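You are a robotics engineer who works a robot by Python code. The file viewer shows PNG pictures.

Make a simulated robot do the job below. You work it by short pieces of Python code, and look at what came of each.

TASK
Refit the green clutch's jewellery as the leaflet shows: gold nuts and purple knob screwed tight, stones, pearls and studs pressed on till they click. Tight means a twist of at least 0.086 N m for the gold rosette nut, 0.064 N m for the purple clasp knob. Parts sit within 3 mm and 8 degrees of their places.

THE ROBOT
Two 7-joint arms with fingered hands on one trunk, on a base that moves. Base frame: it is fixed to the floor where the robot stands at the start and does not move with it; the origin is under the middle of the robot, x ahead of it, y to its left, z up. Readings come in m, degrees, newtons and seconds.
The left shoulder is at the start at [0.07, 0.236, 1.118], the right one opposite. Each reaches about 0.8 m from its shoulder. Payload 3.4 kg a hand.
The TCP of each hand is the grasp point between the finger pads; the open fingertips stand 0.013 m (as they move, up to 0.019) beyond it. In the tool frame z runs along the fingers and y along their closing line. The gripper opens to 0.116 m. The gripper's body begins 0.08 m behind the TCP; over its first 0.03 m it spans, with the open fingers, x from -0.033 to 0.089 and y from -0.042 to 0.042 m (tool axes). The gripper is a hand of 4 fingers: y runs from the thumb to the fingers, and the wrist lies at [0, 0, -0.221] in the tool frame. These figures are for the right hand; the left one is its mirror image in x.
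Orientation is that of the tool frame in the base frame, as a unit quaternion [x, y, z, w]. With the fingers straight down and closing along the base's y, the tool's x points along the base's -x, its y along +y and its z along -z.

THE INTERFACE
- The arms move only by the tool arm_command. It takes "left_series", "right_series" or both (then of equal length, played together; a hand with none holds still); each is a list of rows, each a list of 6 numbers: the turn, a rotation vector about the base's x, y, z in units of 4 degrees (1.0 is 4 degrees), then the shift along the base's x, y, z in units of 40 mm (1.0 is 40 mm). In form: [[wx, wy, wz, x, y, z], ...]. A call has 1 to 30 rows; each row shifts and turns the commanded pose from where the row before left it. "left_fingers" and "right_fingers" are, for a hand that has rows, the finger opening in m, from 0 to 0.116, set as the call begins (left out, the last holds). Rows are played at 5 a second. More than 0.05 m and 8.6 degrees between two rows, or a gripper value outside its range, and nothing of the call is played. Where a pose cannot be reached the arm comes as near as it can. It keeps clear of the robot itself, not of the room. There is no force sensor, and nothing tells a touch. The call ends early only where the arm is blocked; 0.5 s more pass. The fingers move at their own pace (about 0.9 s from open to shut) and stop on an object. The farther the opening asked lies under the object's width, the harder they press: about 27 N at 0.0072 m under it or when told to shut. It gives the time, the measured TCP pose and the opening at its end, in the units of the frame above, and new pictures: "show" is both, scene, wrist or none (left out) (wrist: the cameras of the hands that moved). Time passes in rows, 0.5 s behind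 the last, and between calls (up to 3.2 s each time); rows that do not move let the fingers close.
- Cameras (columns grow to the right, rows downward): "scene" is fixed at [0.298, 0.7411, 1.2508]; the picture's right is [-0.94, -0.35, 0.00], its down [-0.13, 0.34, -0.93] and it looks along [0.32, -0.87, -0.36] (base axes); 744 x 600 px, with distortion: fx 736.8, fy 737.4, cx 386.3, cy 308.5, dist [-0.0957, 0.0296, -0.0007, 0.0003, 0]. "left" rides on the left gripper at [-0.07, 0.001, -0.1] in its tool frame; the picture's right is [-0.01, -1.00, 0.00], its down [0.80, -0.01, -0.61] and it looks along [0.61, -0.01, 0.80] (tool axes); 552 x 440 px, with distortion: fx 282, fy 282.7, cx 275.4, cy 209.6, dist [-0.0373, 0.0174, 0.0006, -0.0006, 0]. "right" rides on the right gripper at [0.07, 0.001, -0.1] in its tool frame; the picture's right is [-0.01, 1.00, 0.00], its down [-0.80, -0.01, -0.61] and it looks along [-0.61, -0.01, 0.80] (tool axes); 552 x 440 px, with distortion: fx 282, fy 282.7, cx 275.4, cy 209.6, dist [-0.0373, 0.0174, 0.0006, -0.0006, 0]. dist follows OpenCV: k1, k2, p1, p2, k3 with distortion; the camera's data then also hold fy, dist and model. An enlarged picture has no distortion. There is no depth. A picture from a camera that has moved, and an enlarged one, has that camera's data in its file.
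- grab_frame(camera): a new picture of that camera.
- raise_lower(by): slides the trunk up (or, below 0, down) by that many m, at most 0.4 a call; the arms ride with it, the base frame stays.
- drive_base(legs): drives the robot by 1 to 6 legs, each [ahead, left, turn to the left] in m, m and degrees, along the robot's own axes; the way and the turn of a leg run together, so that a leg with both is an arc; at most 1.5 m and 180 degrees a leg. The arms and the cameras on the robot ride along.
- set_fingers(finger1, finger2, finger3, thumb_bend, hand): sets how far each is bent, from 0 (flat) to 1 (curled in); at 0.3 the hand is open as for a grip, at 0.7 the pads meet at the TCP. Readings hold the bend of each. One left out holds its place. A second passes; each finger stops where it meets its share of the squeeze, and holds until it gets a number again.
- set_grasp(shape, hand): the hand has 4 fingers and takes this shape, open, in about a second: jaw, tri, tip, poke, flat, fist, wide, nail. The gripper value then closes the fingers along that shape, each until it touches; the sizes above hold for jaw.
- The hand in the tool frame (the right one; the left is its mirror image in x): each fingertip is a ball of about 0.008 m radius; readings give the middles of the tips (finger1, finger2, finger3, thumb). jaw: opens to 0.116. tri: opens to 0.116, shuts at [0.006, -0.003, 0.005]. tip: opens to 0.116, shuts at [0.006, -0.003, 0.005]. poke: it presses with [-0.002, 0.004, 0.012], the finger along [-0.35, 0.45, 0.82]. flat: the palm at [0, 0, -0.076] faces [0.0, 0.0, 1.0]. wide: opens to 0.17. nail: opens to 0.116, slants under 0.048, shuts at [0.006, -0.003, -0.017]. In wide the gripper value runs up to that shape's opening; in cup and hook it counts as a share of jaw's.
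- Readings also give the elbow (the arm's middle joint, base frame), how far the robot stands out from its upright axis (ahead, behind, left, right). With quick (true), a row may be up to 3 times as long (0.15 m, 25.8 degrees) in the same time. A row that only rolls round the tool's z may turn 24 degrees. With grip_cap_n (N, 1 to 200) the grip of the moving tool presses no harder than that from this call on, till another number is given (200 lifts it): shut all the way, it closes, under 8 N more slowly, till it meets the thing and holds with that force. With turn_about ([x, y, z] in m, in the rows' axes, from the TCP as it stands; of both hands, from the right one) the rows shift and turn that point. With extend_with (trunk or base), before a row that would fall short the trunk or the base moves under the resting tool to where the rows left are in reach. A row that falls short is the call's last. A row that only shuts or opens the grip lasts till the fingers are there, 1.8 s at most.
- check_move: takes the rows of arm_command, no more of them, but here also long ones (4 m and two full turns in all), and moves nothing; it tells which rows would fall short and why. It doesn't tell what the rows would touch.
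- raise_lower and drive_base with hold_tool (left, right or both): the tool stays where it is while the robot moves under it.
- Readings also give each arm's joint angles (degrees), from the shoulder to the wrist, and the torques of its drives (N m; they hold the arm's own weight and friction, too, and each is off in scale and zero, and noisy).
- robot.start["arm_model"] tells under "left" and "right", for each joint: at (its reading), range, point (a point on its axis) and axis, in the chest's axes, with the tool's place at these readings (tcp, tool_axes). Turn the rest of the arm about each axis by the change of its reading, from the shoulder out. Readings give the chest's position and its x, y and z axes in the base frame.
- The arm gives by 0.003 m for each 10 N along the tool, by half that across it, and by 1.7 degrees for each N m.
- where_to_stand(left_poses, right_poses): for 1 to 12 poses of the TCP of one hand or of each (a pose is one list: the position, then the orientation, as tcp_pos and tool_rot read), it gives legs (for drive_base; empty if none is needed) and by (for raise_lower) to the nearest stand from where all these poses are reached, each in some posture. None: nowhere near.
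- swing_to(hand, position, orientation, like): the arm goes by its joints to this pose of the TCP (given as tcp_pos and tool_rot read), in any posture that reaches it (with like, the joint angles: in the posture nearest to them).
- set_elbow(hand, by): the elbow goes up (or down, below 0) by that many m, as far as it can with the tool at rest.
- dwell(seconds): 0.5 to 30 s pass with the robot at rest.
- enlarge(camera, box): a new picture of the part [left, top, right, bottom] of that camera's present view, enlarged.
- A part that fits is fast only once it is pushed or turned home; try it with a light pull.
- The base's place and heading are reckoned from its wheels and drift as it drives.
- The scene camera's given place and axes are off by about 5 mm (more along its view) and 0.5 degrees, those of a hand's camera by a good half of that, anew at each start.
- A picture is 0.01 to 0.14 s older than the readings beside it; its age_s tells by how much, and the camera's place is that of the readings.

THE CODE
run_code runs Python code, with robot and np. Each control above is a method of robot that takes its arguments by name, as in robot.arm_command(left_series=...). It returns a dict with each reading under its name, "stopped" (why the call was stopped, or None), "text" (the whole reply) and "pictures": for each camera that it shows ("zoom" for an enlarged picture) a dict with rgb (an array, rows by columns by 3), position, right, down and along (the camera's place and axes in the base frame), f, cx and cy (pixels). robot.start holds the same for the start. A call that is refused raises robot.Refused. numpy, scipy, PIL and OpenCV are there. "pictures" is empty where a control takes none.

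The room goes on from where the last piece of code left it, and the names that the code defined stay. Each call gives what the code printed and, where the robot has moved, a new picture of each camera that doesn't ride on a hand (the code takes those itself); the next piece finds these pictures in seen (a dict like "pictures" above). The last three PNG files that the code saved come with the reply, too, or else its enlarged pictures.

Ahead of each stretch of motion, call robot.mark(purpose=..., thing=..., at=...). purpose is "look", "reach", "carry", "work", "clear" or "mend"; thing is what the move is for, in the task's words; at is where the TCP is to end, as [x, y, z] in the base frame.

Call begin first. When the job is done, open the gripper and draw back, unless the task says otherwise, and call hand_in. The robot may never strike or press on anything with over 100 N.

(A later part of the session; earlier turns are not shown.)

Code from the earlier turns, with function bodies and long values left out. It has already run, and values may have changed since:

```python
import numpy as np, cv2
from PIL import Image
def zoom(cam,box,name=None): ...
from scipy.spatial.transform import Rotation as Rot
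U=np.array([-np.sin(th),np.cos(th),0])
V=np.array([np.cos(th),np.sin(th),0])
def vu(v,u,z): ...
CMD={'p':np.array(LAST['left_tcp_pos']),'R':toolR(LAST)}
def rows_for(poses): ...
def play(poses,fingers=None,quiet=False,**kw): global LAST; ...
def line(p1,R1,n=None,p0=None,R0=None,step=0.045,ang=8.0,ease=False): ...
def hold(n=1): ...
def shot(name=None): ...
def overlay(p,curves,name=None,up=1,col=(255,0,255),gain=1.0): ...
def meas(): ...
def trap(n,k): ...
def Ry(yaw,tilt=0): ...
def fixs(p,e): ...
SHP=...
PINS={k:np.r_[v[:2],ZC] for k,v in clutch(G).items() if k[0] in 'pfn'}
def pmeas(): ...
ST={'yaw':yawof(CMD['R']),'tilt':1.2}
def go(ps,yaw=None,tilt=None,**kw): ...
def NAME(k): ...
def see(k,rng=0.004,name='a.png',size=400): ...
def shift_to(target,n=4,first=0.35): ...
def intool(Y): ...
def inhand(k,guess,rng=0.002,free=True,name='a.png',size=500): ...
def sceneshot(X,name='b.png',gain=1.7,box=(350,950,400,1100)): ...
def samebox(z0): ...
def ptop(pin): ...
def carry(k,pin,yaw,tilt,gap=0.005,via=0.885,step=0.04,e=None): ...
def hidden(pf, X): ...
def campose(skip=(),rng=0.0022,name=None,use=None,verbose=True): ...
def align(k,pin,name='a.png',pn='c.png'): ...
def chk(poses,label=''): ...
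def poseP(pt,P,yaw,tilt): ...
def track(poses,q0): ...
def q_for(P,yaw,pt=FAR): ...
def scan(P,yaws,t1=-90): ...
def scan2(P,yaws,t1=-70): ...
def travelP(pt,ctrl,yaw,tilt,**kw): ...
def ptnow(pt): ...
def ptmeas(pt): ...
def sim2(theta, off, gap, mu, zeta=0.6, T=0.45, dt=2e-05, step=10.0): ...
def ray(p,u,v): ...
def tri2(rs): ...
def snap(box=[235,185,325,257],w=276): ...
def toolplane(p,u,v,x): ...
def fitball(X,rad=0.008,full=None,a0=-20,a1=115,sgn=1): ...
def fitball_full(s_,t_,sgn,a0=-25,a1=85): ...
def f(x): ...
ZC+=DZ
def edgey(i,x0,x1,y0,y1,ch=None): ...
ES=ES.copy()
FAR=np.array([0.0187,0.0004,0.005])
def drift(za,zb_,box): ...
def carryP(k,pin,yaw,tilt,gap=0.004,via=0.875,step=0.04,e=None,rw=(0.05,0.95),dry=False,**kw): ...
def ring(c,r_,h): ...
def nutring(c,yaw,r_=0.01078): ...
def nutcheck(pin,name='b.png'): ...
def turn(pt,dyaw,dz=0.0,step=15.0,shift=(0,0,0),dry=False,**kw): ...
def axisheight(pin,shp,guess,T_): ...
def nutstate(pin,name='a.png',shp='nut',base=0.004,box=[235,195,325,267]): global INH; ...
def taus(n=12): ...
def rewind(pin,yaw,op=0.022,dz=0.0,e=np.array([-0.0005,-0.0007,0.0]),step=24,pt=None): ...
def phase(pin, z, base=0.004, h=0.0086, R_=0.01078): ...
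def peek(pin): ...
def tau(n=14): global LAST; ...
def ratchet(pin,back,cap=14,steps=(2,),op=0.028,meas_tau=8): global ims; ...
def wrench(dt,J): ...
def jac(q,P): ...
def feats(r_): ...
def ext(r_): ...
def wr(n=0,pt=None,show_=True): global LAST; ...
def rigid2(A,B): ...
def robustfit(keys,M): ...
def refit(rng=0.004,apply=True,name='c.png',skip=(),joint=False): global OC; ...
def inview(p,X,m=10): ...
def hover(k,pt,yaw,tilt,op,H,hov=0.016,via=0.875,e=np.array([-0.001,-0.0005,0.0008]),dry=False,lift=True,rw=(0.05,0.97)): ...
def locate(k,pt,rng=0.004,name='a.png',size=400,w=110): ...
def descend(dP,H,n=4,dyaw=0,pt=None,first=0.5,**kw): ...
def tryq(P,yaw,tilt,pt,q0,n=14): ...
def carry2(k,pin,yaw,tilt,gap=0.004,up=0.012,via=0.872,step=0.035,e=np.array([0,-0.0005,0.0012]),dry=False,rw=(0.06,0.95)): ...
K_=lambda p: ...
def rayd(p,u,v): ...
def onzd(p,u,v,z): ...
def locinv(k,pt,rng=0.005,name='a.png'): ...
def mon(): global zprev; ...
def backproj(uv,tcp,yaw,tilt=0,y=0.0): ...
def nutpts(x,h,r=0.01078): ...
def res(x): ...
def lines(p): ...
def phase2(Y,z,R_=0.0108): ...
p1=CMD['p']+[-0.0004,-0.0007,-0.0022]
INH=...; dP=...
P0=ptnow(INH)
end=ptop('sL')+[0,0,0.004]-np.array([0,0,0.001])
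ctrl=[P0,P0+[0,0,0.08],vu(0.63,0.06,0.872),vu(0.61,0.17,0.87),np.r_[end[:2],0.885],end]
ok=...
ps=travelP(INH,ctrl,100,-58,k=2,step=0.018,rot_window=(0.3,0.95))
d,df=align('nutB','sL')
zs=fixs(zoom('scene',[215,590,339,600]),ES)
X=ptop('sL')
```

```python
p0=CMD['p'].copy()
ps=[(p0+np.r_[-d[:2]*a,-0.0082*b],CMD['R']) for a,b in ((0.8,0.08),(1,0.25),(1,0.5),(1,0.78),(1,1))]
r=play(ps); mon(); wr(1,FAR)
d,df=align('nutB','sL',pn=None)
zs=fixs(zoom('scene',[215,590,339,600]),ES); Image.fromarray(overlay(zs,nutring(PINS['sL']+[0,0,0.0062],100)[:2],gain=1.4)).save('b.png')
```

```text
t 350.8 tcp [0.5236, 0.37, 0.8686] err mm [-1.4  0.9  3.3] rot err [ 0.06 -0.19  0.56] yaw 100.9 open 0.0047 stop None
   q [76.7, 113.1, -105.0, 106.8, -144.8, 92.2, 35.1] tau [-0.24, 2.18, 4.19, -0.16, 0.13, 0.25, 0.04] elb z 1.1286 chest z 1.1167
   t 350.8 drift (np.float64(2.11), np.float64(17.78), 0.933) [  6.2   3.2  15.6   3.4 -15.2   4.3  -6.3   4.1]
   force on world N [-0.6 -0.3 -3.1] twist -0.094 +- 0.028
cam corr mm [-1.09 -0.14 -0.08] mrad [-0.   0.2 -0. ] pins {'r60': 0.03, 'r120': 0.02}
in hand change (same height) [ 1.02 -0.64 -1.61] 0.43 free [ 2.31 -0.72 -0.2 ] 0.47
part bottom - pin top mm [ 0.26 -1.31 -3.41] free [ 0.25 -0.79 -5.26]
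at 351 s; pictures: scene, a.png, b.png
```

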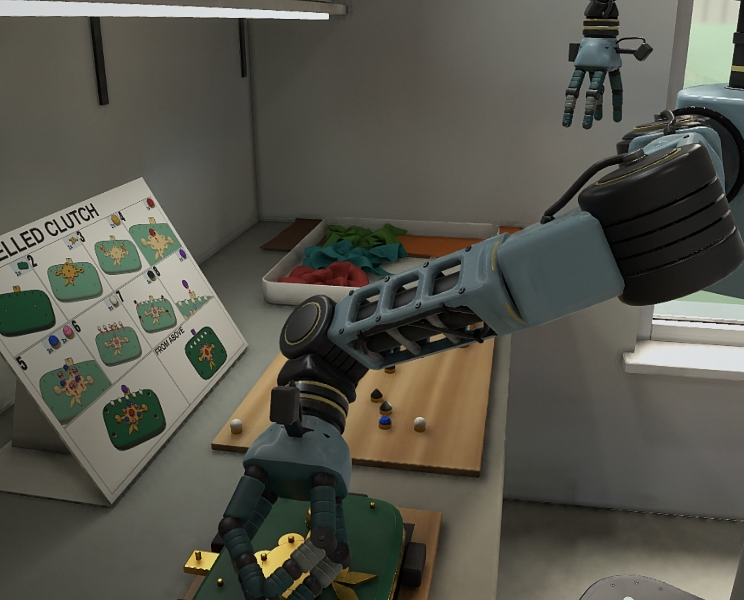

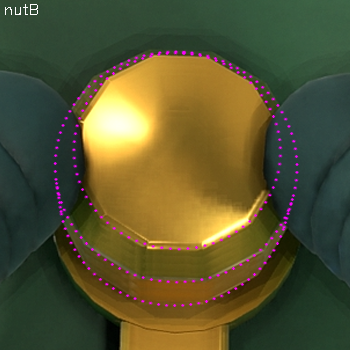

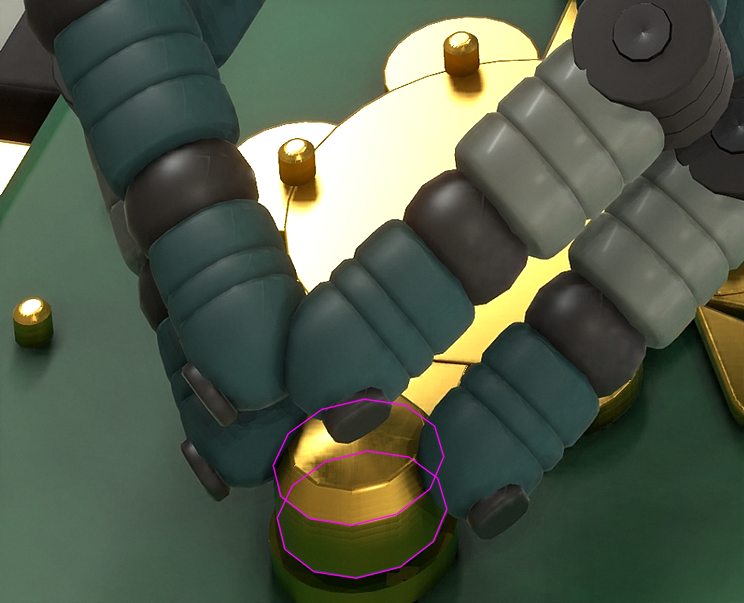

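```python
SIDE=FAR.copy(); HOLD='nutB'
P0=ptnow(FAR); P1=PINS['sL']+[0,0,0.004+0.0022+0.0105]-np.array([-0.0005,0,0.001]); n=12; s=trap(n,1)
ps=hold(1)+[poseP(FAR,P0+(P1-P0)*min(1,2*a)+[0,0,0.003*np.sin(np.pi*a)],100+180*a**1.5,-58+48*min(1,a*2.2)) for a in s]
print(max(np.degrees(Rot.from_matrix(a[1]@b[1].T).magnitude()) for a,b in zip(ps[1:],ps[:-1])))
robot.mark(purpose='reach',thing=NAME('nutB'),at=[float(x) for x in ps[-1][0]])
r=go(ps,280,-10,quick=True,fingers=0.029)
INH=FAR+Ry(280,-10).T@np.array([0,0,-0.0105]); BX=[225,180,335,268]
def nutstate(pin,name='a.png',shp='nut',base=0.004,box=None):
    shot(); T_,n=campose(skip=[pin,'clasp'],verbose=False); tp,Rt=meas()
    h,lat,I,sc=axisheight(pin,SHP[shp],tp+Rt@INH,T_); print('n',n,'gap above seat mm',round((h-base)*1e3,2),'lateral',round(lat*1e3,2),'pinch - nut base',np.round(Rt@(SIDE-I)*1e3,2),round(sc,2))
    a=zoom('left',BX if box is None else box)['rgb']
    zs=fixs(zoom('scene',[215,590,339,600]),ES); b=cv2.resize(overlay(zs,nutring(PINS[pin]+[0,0,base],ST['yaw'])[:1],gain=1.3)[310:603,180:545],(552,443))
    Image.fromarray(np.hstack([a,b])).save(name); return h-base,I
g,I=nutstate('sL')
```

```text
23.400733670829506
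t 355.2 tcp [0.5258, 0.3457, 0.8571] err mm [-0.1 -0.7  1.4] rot err [ 0.06 -0.04  0.67] yaw -79.3 open 0.0282 stop None
   q [109.6, 119.2, -102.6, 70.5, -91.0, 94.2, 161.4] tau [-1.06, -3.98, 5.41, 0.84, 0.11, 0.09, 0.07] elb z 1.072 chest z 1.1184
n 5 gap above seat mm 1.18 lateral -0.04 pinch - nut base [-2.56 -1.2  12.04] 0.54
at 355 s; pictures: scene, a.png
```

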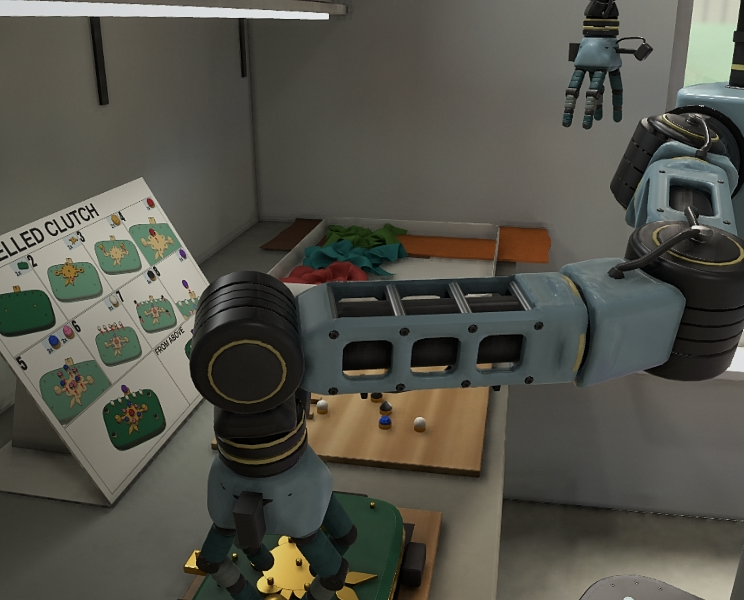

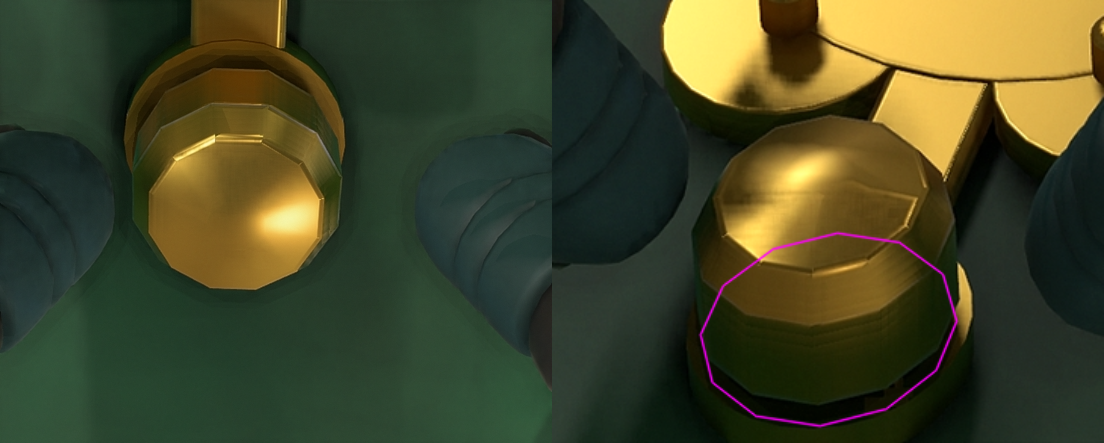

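```python
robot.mark(purpose='work',thing=NAME('nutB'),at=[float(x) for x in CMD['p']])
p1=CMD['p']+[0.0022,0.0006,-0.0025]
r=play([(p1,CMD['R'])]*2,quiet=True); r=play(hold(3),fingers=0.0,grip_cap_n=8); print(r['left_fingertips'])
INH=FAR+Ry(280,-10).T@np.array([0,0,-0.0085])
g,I=nutstate('sL',name='b.png'); wr(0)
r=turn(SIDE,-160,step=18); print(r['left_fingertips']); wr(0)
g,I=nutstate('sL')
```

```text
t 357.6 tcp [0.5281, 0.3486, 0.8541] err mm [-0.   1.6  0.9] rot err [ 0.15 -0.13  0.52] yaw -79.5 open 0.0027 stop None
   q [109.7, 118.8, -103.3, 69.8, -90.8, 93.7, 161.0] tau [-0.71, -4.38, 5.49, 0.56, 0.27, 0.02, 0.02] elb z 1.076 chest z 1.1184
[[-0.0185, 0.0059, 0.0047], [0.0189, 0.0172, 0.0056], [0.019, -0.0155, 0.0057], [-0.0187, -0.0043, 0.0041]]
n 5 gap above seat mm 1.52 lateral -0.47 pinch - nut base [-1.1  -0.24  8.38] 0.52
   force on world N [ 0.6 -0.2 -1.4] twist -0.022 +- 0.04
t 360.2 tcp [0.5177, 0.3799, 0.8546] err mm [0.7 0.2 1.4] rot err [0.03 0.18 0.04] yaw 120.0 open 0.0026 stop None
   q [100.7, 118.7, -102.2, 78.6, -104.4, 88.0, 9.3] tau [-1.01, -1.51, 6.12, -0.87, -0.6, 0.08, 0.08] elb z 1.0966 chest z 1.122
[[-0.0185, 0.0059, 0.0047], [0.0189, 0.0172, 0.0056], [0.019, -0.0155, 0.0057], [-0.0187, -0.0043, 0.0041]]
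   force on world N [-0.8  2.2  0.9] twist 0.022 +- 0.04
n 6 gap above seat mm 1.37 lateral -0.01 pinch - nut base [0.54 0.99 9.29] 0.53
at 360 s; pictures: scene, b.png, a.png
```

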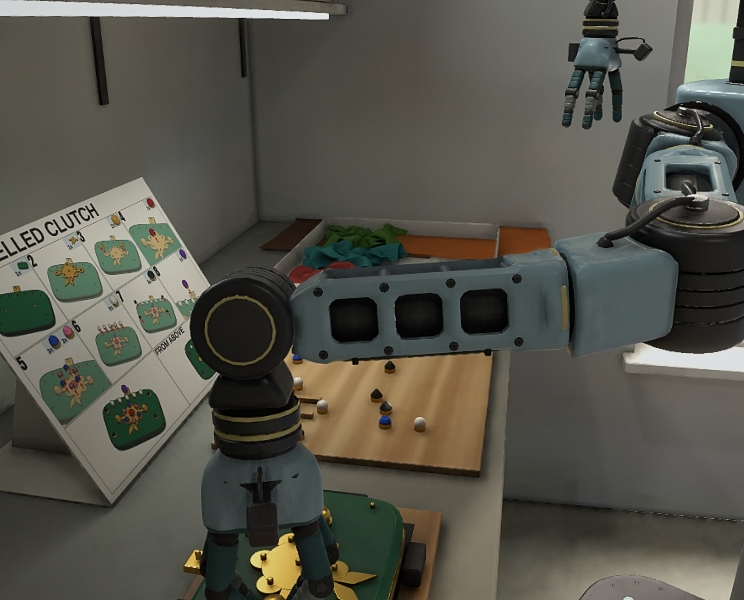

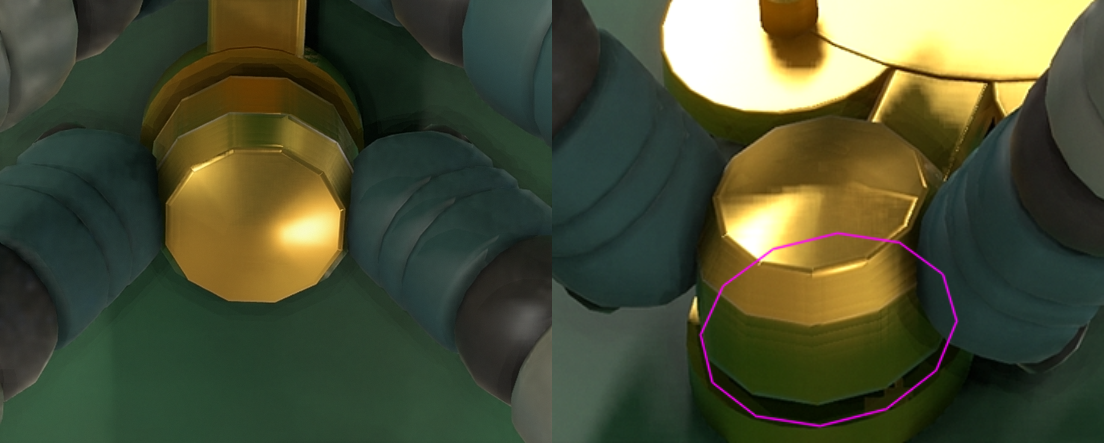

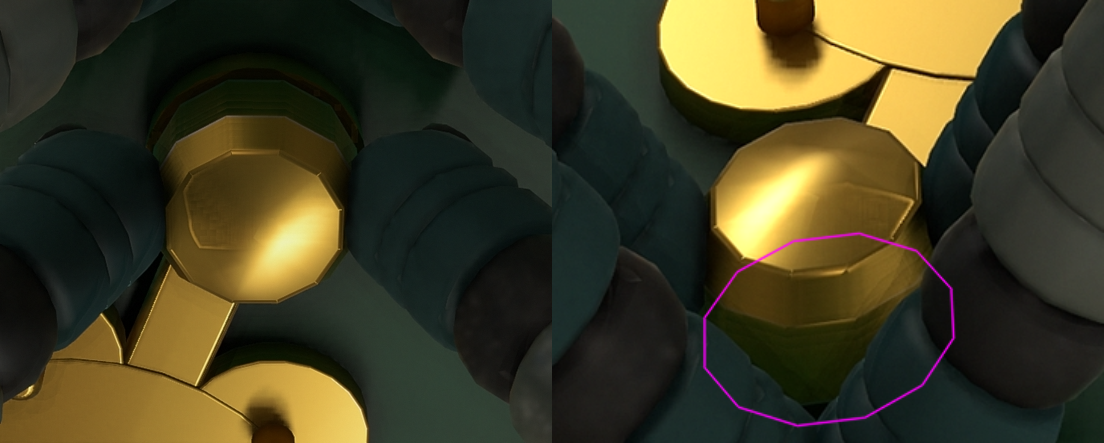

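```python
r=turn(SIDE,-168,step=18); wr(0); g,I=nutstate('sL',name='c.png')
def restroke(yaw,cap=8,op=0.029,lift=0.002,dz=0.0,shift=(0,0,0)):
    P0=ptnow(SIDE); y0=ST['yaw']; n=int(np.ceil(abs(yaw-y0)/24))+1
    ps=hold(1)+[poseP(SIDE,P0+np.array(shift)*a+[0,0,lift*min(1,a*7,(1-a)*6)+dz*a],y0+(yaw-y0)*a,ST['tilt']) for a in trap(n,1)]
    robot.mark(purpose='work',thing=NAME(HOLD),at=[float(x) for x in ps[-1][0]])
    r=go(ps,yaw,ST['tilt'],quick=True,fingers=op,quiet=True)
    if r is not None: r=play(hold(3),fingers=0.0,grip_cap_n=cap); print(r['left_fingertips'])
    return r
r=restroke(283); g,I=nutstate('sL',name='b.png')
r=turn(SIDE,-331,step=19); print(r['left_fingertips']); wr(0)
g,I=nutstate('sL')
```

```text
t 362.9 tcp [0.5359, 0.3507, 0.8524] err mm [-1.  -0.3 -0.8] rot err [-0.09 -0.23  0.54] yaw -47.5 open 0.0026 stop None
   q [102.0, 120.7, -101.2, 73.4, -85.7, 84.9, -166.7] tau [-1.37, -3.51, 6.37, 0.14, 0.35, 0.13, 0.02] elb z 1.0887 chest z 1.1189
   force on world N [-0.3 -0.8  2.3] twist -0.047 +- 0.04
n 7 gap above seat mm 0.66 lateral -0.15 pinch - nut base [-0.29 -0.86  9.37] 0.51
t 369.4 tcp [0.5289, 0.3493, 0.8539] err mm [-0.1  2.2  0.7] rot err [-0.37  0.05  0.19] yaw -76.8 open 0.0038 stop None
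   q [110.3, 118.4, -104.0, 68.6, -90.3, 93.3, 163.0] tau [-0.38, -4.4, 5.03, 0.31, 0.18, 0.19, 0.03] elb z 1.0767 chest z 1.1194
[[-0.0195, 0.0061, 0.0042], [0.0192, 0.0158, 0.0039], [0.0187, -0.016, 0.0049], [-0.0188, -0.0046, 0.0044]]
n 5 gap above seat mm 0.97 lateral -0.31 pinch - nut base [-0.26  0.74  8.83] 0.51
t 373.8 tcp [0.5372, 0.3506, 0.8545] err mm [ 0.3 -0.4  1.3] rot err [-0.18 -0.21  0.28] yaw -47.7 open 0.0034 stop None
   q [101.3, 120.4, -100.8, 73.0, -85.2, 84.9, -167.1] tau [-1.47, -3.09, 5.31, -0.05, 0.24, 0.29, 0.04] elb z 1.0903 chest z 1.1188
[[-0.0187, 0.0075, 0.004], [0.0192, 0.0158, 0.0039], [0.0187, -0.016, 0.0049], [-0.0188, -0.0046, 0.0044]]
   force on world N [-0.9 -0.9 -0.2] twist -0.039 +- 0.04
n 7 gap above seat mm -0.02 lateral 0.08 pinch - nut base [ 0.34 -0.2  11.39] 0.48
at 374 s; pictures: scene, c.png, b.png, a.png
```

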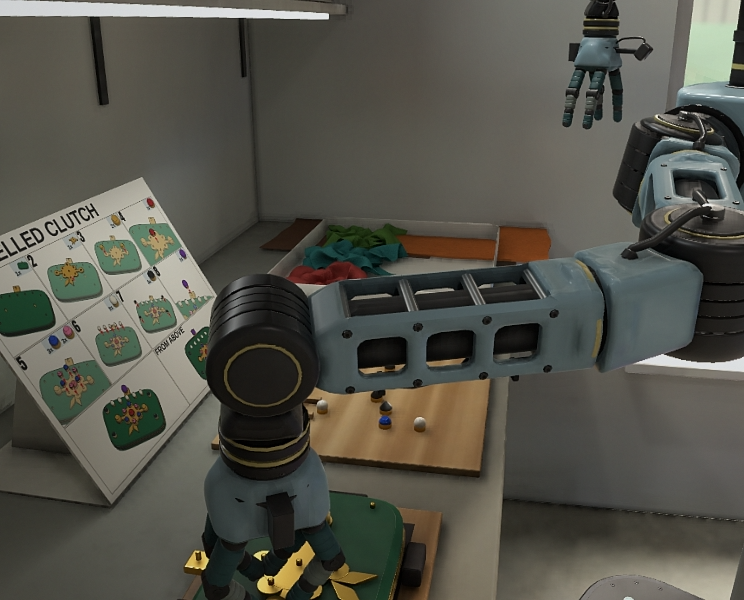

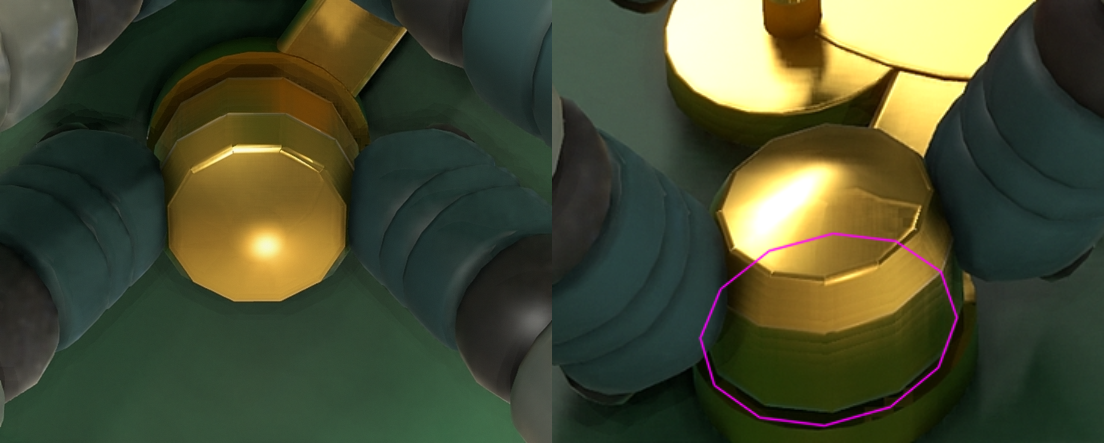

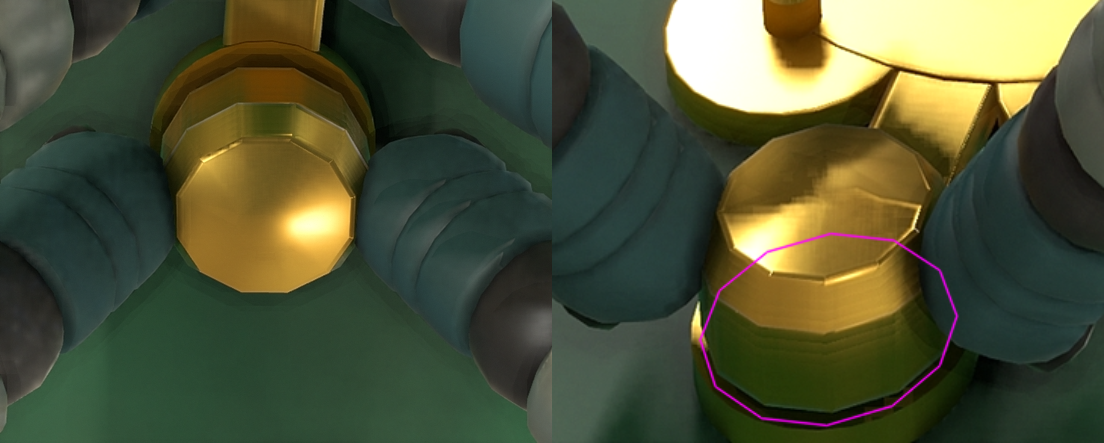

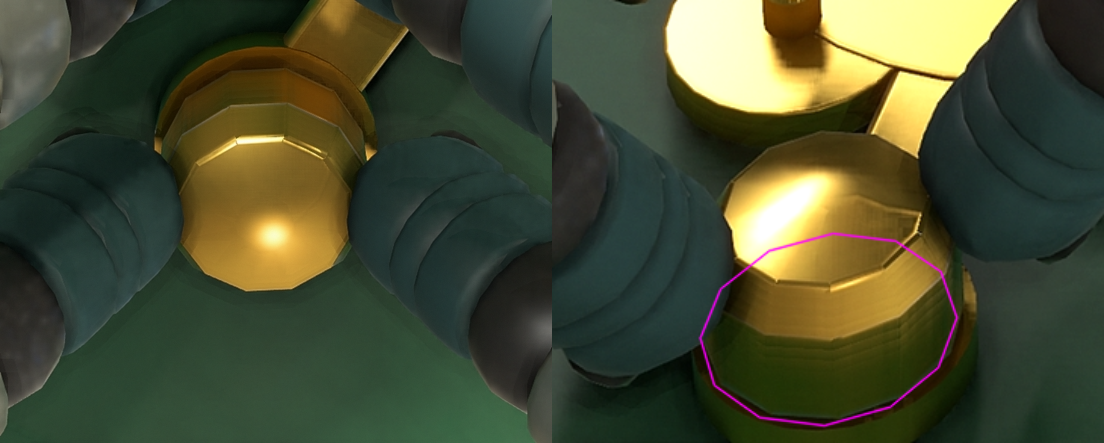

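```python
import inspect
r=restroke(283); ims=[]
if r is not None:
    peek('sL'); print(np.round(ptmeas(SIDE)-PINS['sL'],4))
    Image.fromarray(np.hstack(ims)).save('a.png')
```

```text
t 383.9 tcp [0.528, 0.3483, 0.8566] err mm [-1.   1.2  3.4] rot err [ 0.21 -0.1   0.47] yaw -76.6 open 0.0052 stop None
   q [108.8, 118.8, -102.9, 69.8, -90.1, 92.9, 163.7] tau [-1.13, -3.96, 5.27, 0.36, 0.13, -0.02, -0.03] elb z 1.0774 chest z 1.1186
[[-0.0185, 0.0064, 0.0036], [0.0193, 0.016, 0.0036], [0.0191, -0.0154, 0.004], [-0.0192, -0.0057, 0.0051]]
   yaw 283 nut corners at 0.0 rel. hand 17.0 tips [[19.3, 16.0, 3.6], [19.1, -15.4, 4.0]] tau7 -0.03
[-0.0005  0.0008  0.0165]
at 384 s; pictures: scene, a.png
```

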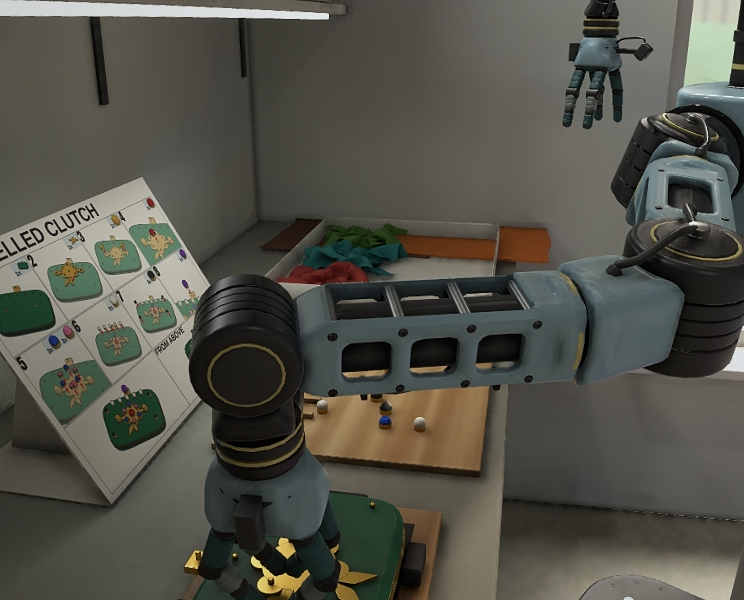

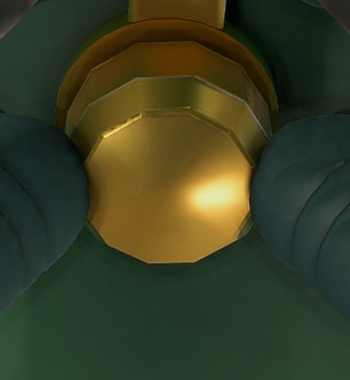

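```python
robot.mark(purpose='work',thing=NAME(HOLD),at=[float(x) for x in CMD['p']])
r=turn(SIDE,-331,dz=-0.0007,step=19)
ims=[]; peek('sL'); wr(3)
g,I=nutstate('sL')
```

```text
t 388.3 tcp [0.5363, 0.3506, 0.8544] err mm [-0.6 -0.4  1.9] rot err [-0.02 -0.16  0.03] yaw -48.0 open 0.0053 stop None
   q [100.7, 120.5, -100.3, 73.2, -85.0, 84.9, -167.2] tau [-2.01, -2.69, 4.81, -0.29, 0.11, 0.12, -0.02] elb z 1.089 chest z 1.1167
   yaw -48 nut corners at 3.0 rel. hand 21.0 tips [[19.3, 16.0, 3.6], [19.1, -15.4, 4.0]] tau7 -0.02
   force on world N [-0.5 -0.3 -2.4] twist -0.046 +- 0.02
n 7 gap above seat mm -0.87 lateral 0.05 pinch - nut base [-0.16 -0.31 12.43] 0.43
at 390 s; pictures: scene, a.png
```

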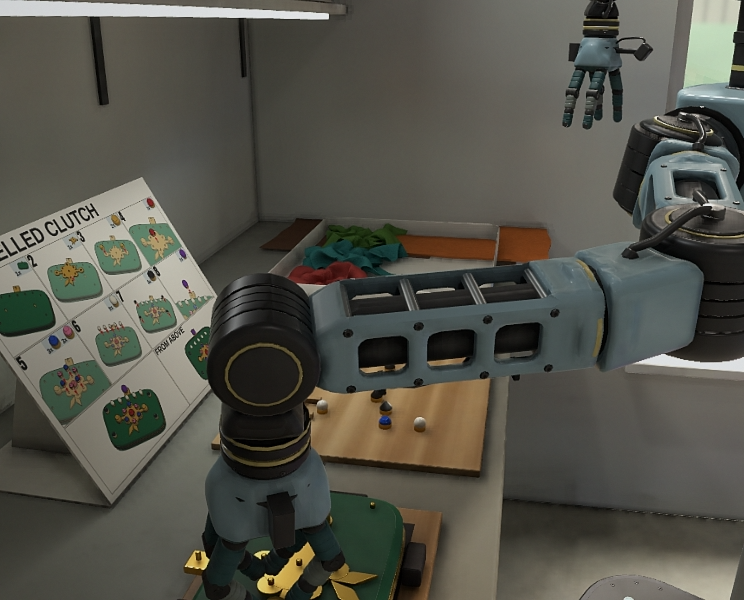

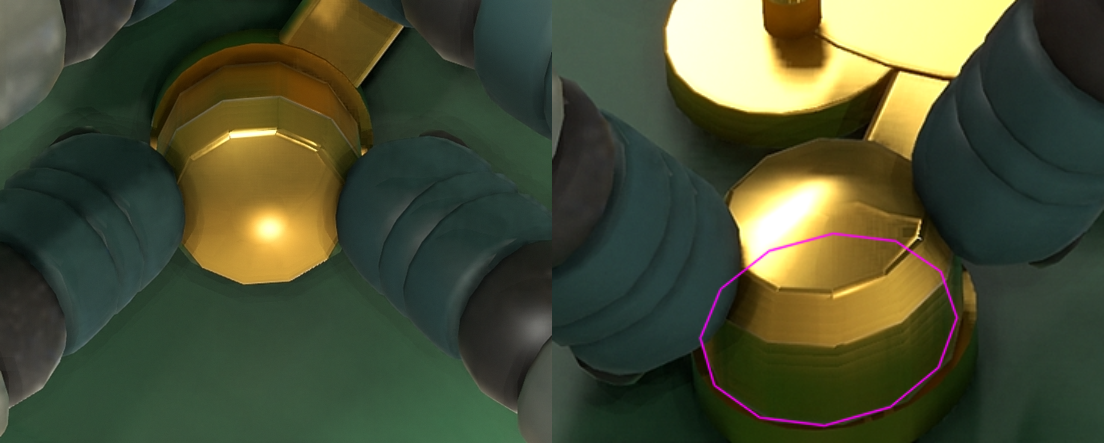

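```python
print(np.round((ptmeas(SIDE)-PINS['sL'])*1e3,1))
P0=ptnow(SIDE); y0=ST['yaw']; yaw=155; n=int(np.ceil(abs(yaw-y0)/24))+1; dz=-0.0035
ps=hold(1)+[poseP(SIDE,P0+[0,0,0.002*min(1,a*7,(1-a)*6)+dz*max(0,(a-0.75)/0.25)],y0+(yaw-y0)*a,ST['tilt']) for a in trap(n,1)]
robot.mark(purpose='work',thing=NAME(HOLD),at=[float(x) for x in ps[-1][0]])
r=go(ps,yaw,ST['tilt'],quick=True,fingers=0.031)
shot(); T_,n=campose(skip=['sL','clasp']); print('pinch - seat',np.round((T_(ptmeas(SIDE))-PINS['sL']-[0,0,0.004])*1e3,1)); ims=[]; peek('sL'); wr(0)
z=zoom('left',BX,'a.png')
```

```text
[ 0.3  0.6 15.7]
t 393.2 tcp [0.509, 0.3724, 0.8505] err mm [-0.7  0.3  1.5] rot err [-0.1  -0.11  0.31] yaw 155.3 open 0.0299 stop None
   q [97.6, 116.1, -101.0, 74.5, -99.5, 91.7, 42.4] tau [-0.4, -2.05, 4.68, -0.29, 0.08, 0.36, 0.03] elb z 1.0967 chest z 1.114
cam corr mm [-0.81 -0.33  0.17] mrad [ 0.5  0.  -1.4] pins {'p1': 0.03, 'p2': 0.02, 'p3': 0.06, 'nL': 0.1, 'nR': 0.07, 'r0': 0.06, 'r60': 0.12}
pinch - seat [-0.4  1.3  6.6]
   yaw 155 nut corners at 2.0 rel. hand 27.0 tips [[19.1, 22.9, 5.2], [18.9, -23.8, 5.0]] tau7 0.03
   force on world N [-0.6 -0.7 -2.2] twist -0.008 +- 0.04
at 393 s; pictures: scene, a.png
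```

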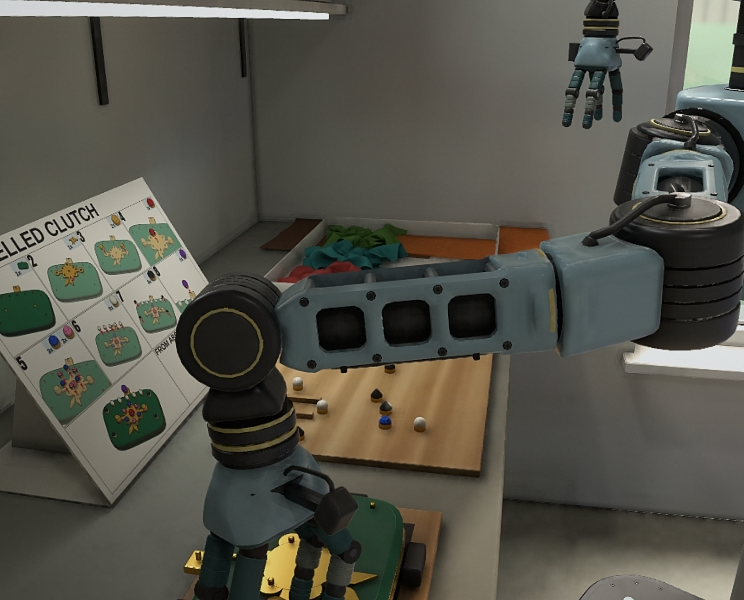

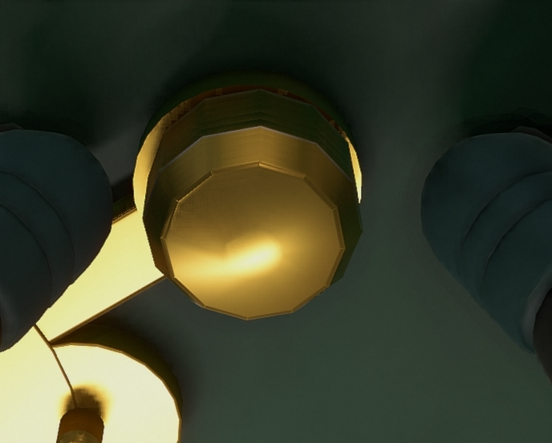

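```python
robot.mark(purpose='work',thing=NAME(HOLD),at=[float(x) for x in CMD['p']])
ps=line(CMD['p']+[0.0003,-0.0011,0.0004],CMD['R'],n=1)
r=play(ps+[ps[-1]]*4,fingers=0.0,grip_cap_n=16); ims=[]; peek('sL'); wr(0)
r=turn(SIDE,-45,step=15,quiet=True); peek('sL'); wr(3)
Image.fromarray(np.hstack(ims)).save('a.png')
```

```text
t 394.8 tcp [0.5096, 0.3711, 0.8519] err mm [-0.4  0.1  2.5] rot err [ 0.03 -0.02  0.19] yaw 155.2 open 0.003 stop None
   q [97.6, 116.1, -100.8, 74.8, -99.5, 92.0, 42.6] tau [-0.38, -1.91, 5.25, -0.51, -0.08, 0.21, 0.13] elb z 1.0967 chest z 1.114
   yaw 155 nut corners at 2.5 rel. hand 27.5 tips [[19.0, 16.8, 4.8], [19.0, -17.0, 5.6]] tau7 0.13
   force on world N [-0.2  0.3 -1.1] twist 0.07 +- 0.04
   yaw 110 nut corners at 14.0 rel. hand 24.0 tips [[19.0, 16.1, 5.0], [18.7, -16.4, 3.8]] tau7 0.02
   force on world N [ 1.5  1.4 -1.4] twist -0.047 +- 0.02
at 398 s; pictures: scene, a.png
```

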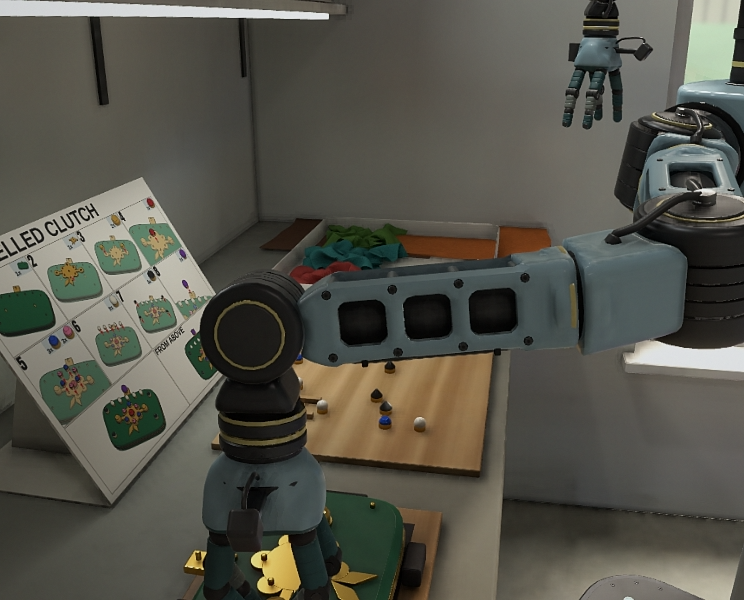

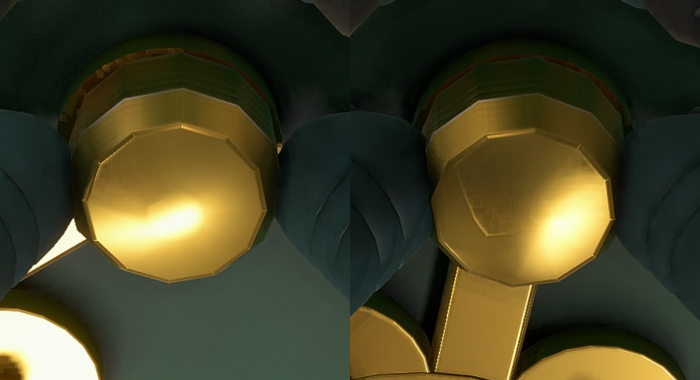

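```python
ims=ims[-1:]
r=turn(SIDE,-30,step=15,quiet=True); peek('sL'); wr(4)
Image.fromarray(np.hstack(ims)).save('a.png')
```

```text
yaw 80 nut corners at 14.0 rel. hand 24.0 tips [[19.0, 16.1, 5.0], [18.7, -16.4, 3.8]] tau7 -0.02
   force on world N [0.2 0.2 0.6] twist -0.033 +- 0.018
at 401 s; pictures: scene, a.png
```

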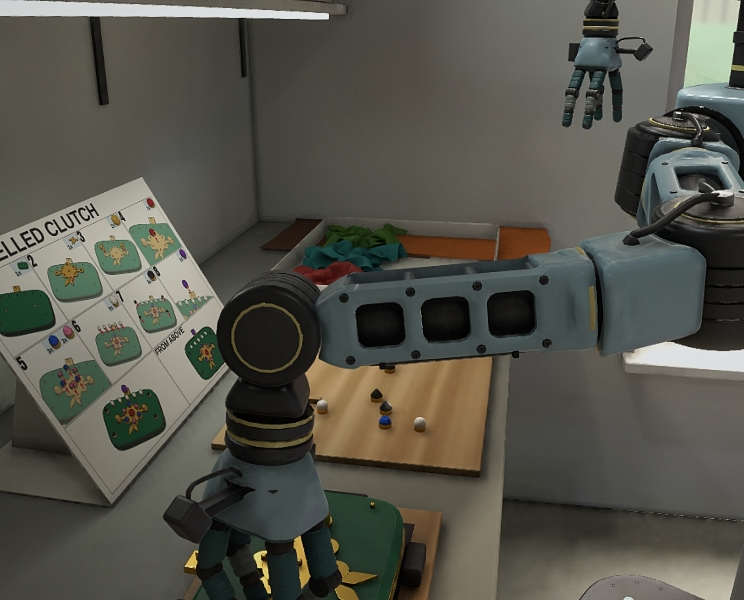

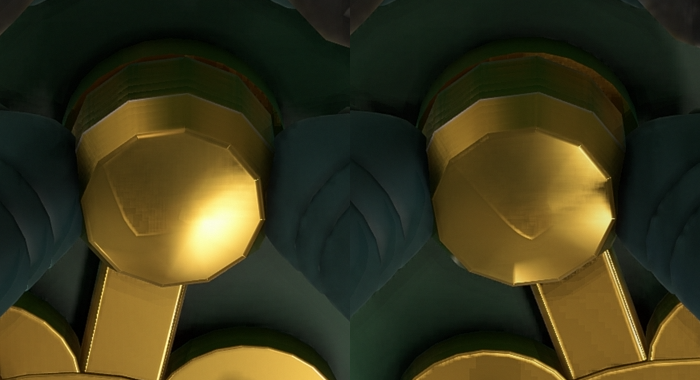

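```python
ims=ims[-1:]
r=turn(SIDE,-30,step=15,quiet=True); peek('sL'); wr(4)
Image.fromarray(np.hstack(ims)).save('a.png')
```

```text
yaw 50 nut corners at 14.5 rel. hand 24.5 tips [[19.0, 16.1, 5.0], [18.7, -16.4, 3.8]] tau7 -0.04
   force on world N [-0.7  0.5  1.9] twist -0.046 +- 0.018
at 404 s; pictures: scene, a.png
```

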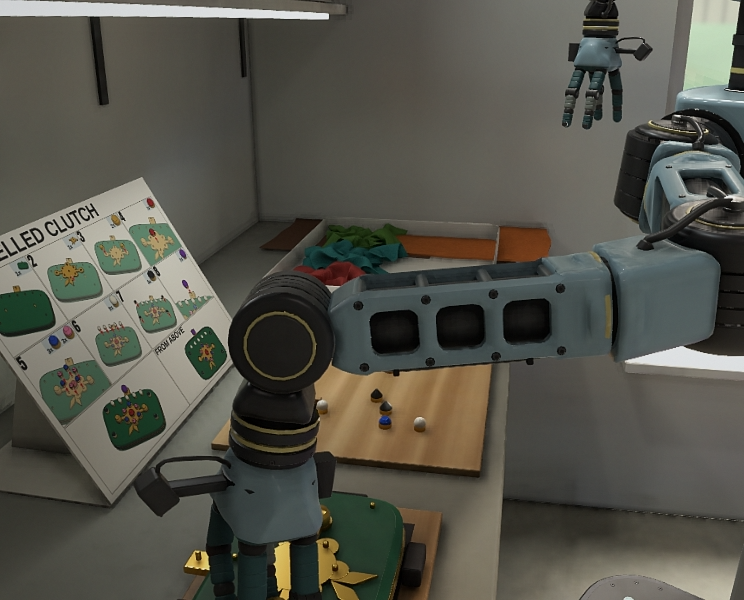

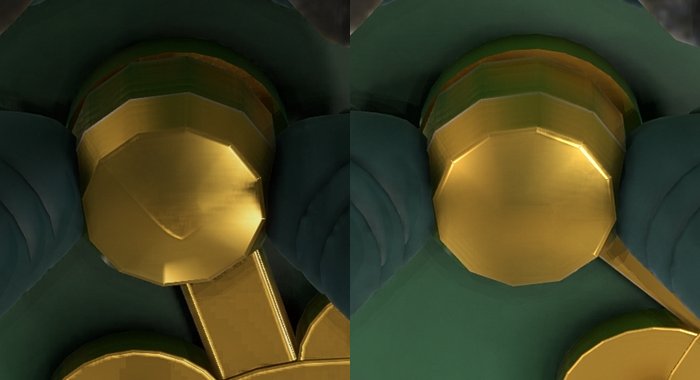

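```python
r=restroke(155,cap=18,op=0.029,lift=0.001); r=play(hold(2),quiet=True); ims=[]; peek('sL')
r=turn(SIDE,-30,step=15,quiet=True); peek('sL'); wr(4)
Image.fromarray(np.hstack(ims)).save('a.png')
```

```text
t 408.9 tcp [0.51, 0.3716, 0.8504] err mm [-0.   0.6  1. ] rot err [0.06 0.09 0.3 ] yaw 155.3 open 0.0024 stop None
   q [98.1, 116.0, -101.5, 74.6, -99.6, 91.6, 42.6] tau [-0.4, -1.68, 5.69, 0.05, -0.07, 0.18, 0.09] elb z 1.0972 chest z 1.1172
[[-0.0192, 0.0066, 0.0041], [0.0191, 0.0155, 0.0047], [0.019, -0.0155, 0.0034], [-0.0194, -0.0027, 0.0036]]
   yaw 155 nut corners at 15.0 rel. hand 10.0 tips [[19.1, 15.5, 4.7], [19.0, -15.5, 3.4]] tau7 0.05
   yaw 125 nut corners at 18.0 rel. hand 13.0 tips [[19.1, 15.5, 4.7], [19.0, -15.5, 3.4]] tau7 -0.1
   force on world N [-0.4 -0.1 -0.1] twist -0.087 +- 0.018
at 413 s; pictures: scene, a.png
```

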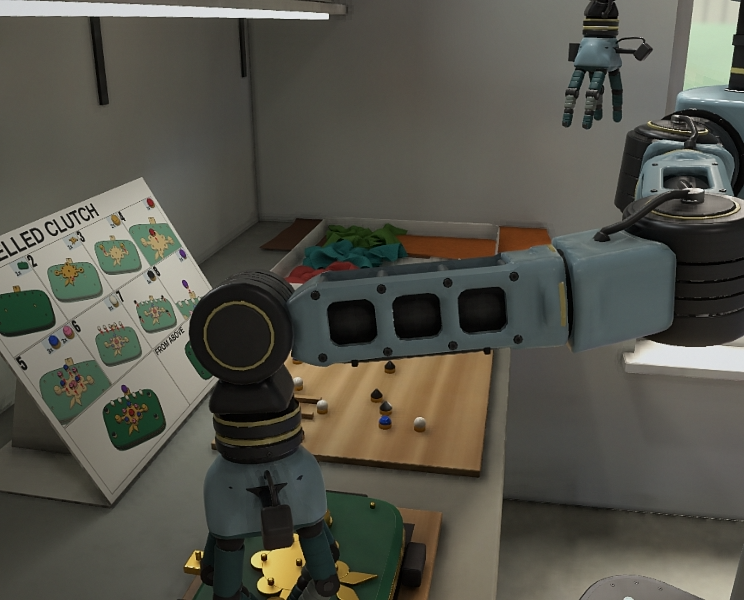

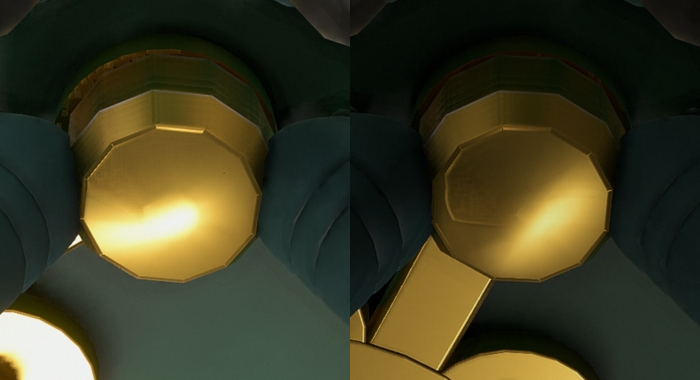

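```python
ims=ims[-1:]
r=turn(SIDE,-8,step=15,quiet=True); peek('sL'); wr(5)
Image.fromarray(np.hstack(ims)).save('a.png')
```

```text
yaw 117 nut corners at 10.5 rel. hand 13.5 tips [[19.1, 15.5, 4.7], [19.0, -15.5, 3.4]] tau7 -0.06
   force on world N [-0.1  1.  -0.6] twist -0.101 +- 0.016
at 416 s; pictures: scene, a.png
```

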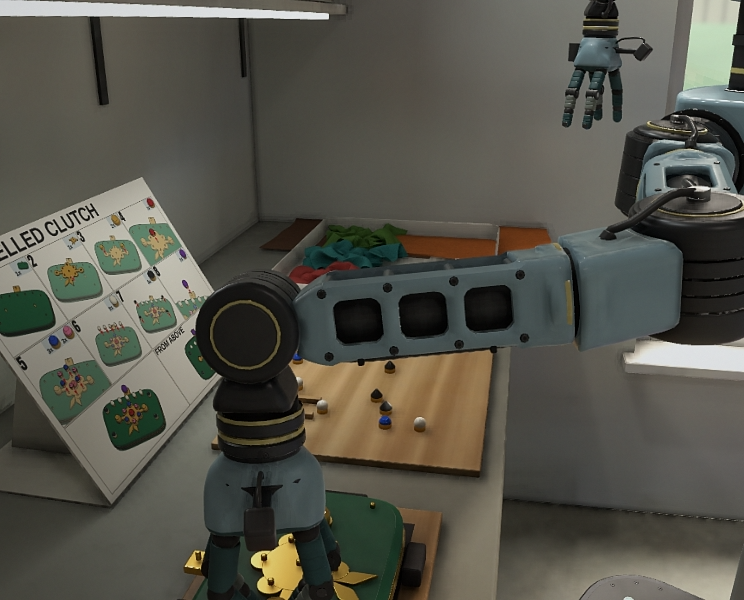

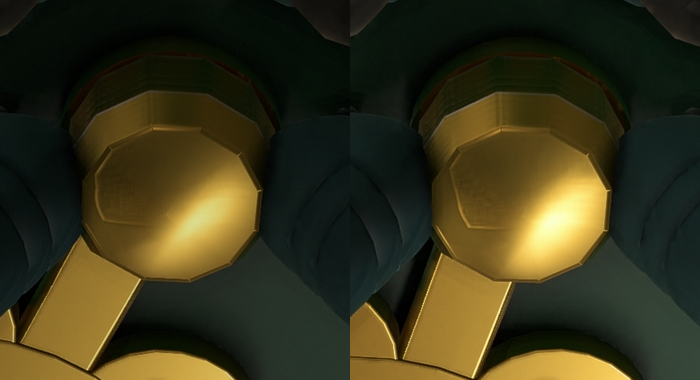

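```python
ims=ims[-1:]
r=turn(SIDE,-10,step=15,quiet=True); peek('sL'); wr(5)
Image.fromarray(np.hstack(ims)).save('a.png')
```

```text
yaw 107 nut corners at 1.0 rel. hand 14.0 tips [[19.1, 15.5, 4.7], [19.0, -15.5, 3.4]] tau7 -0.09
   force on world N [-0.4  0.9 -0. ] twist -0.1 +- 0.016
at 420 s; pictures: scene, a.png
```

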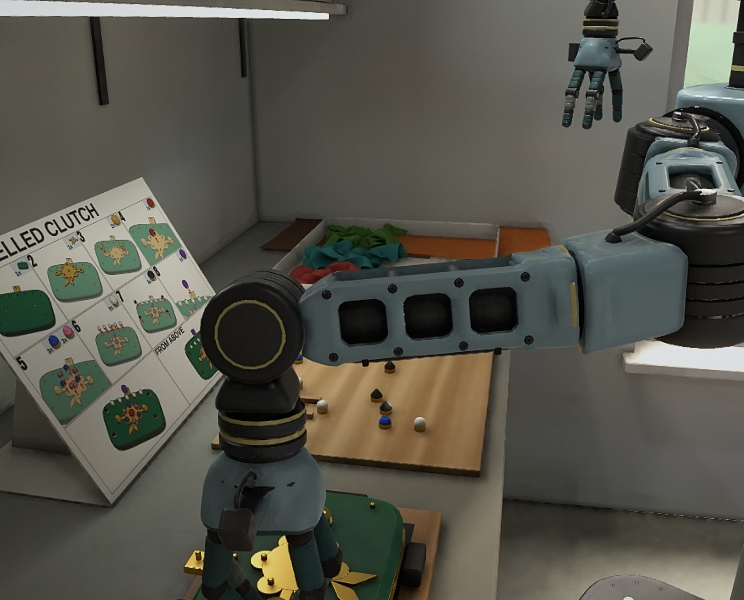

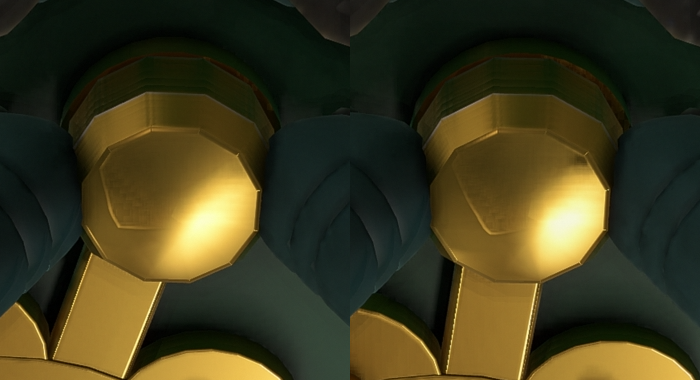

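```python
ims=ims[-1:]
r=turn(SIDE,-15,step=15,quiet=True); peek('sL'); wr(6)
Image.fromarray(np.hstack(ims)).save('a.png')
```

```text
yaw 92 nut corners at 19.0 rel. hand 17.0 tips [[19.1, 15.5, 4.7], [19.0, -15.5, 3.4]] tau7 -0.14
   force on world N [ 0.5  0.4 -0.6] twist -0.174 +- 0.015
at 424 s; pictures: scene, a.png
```

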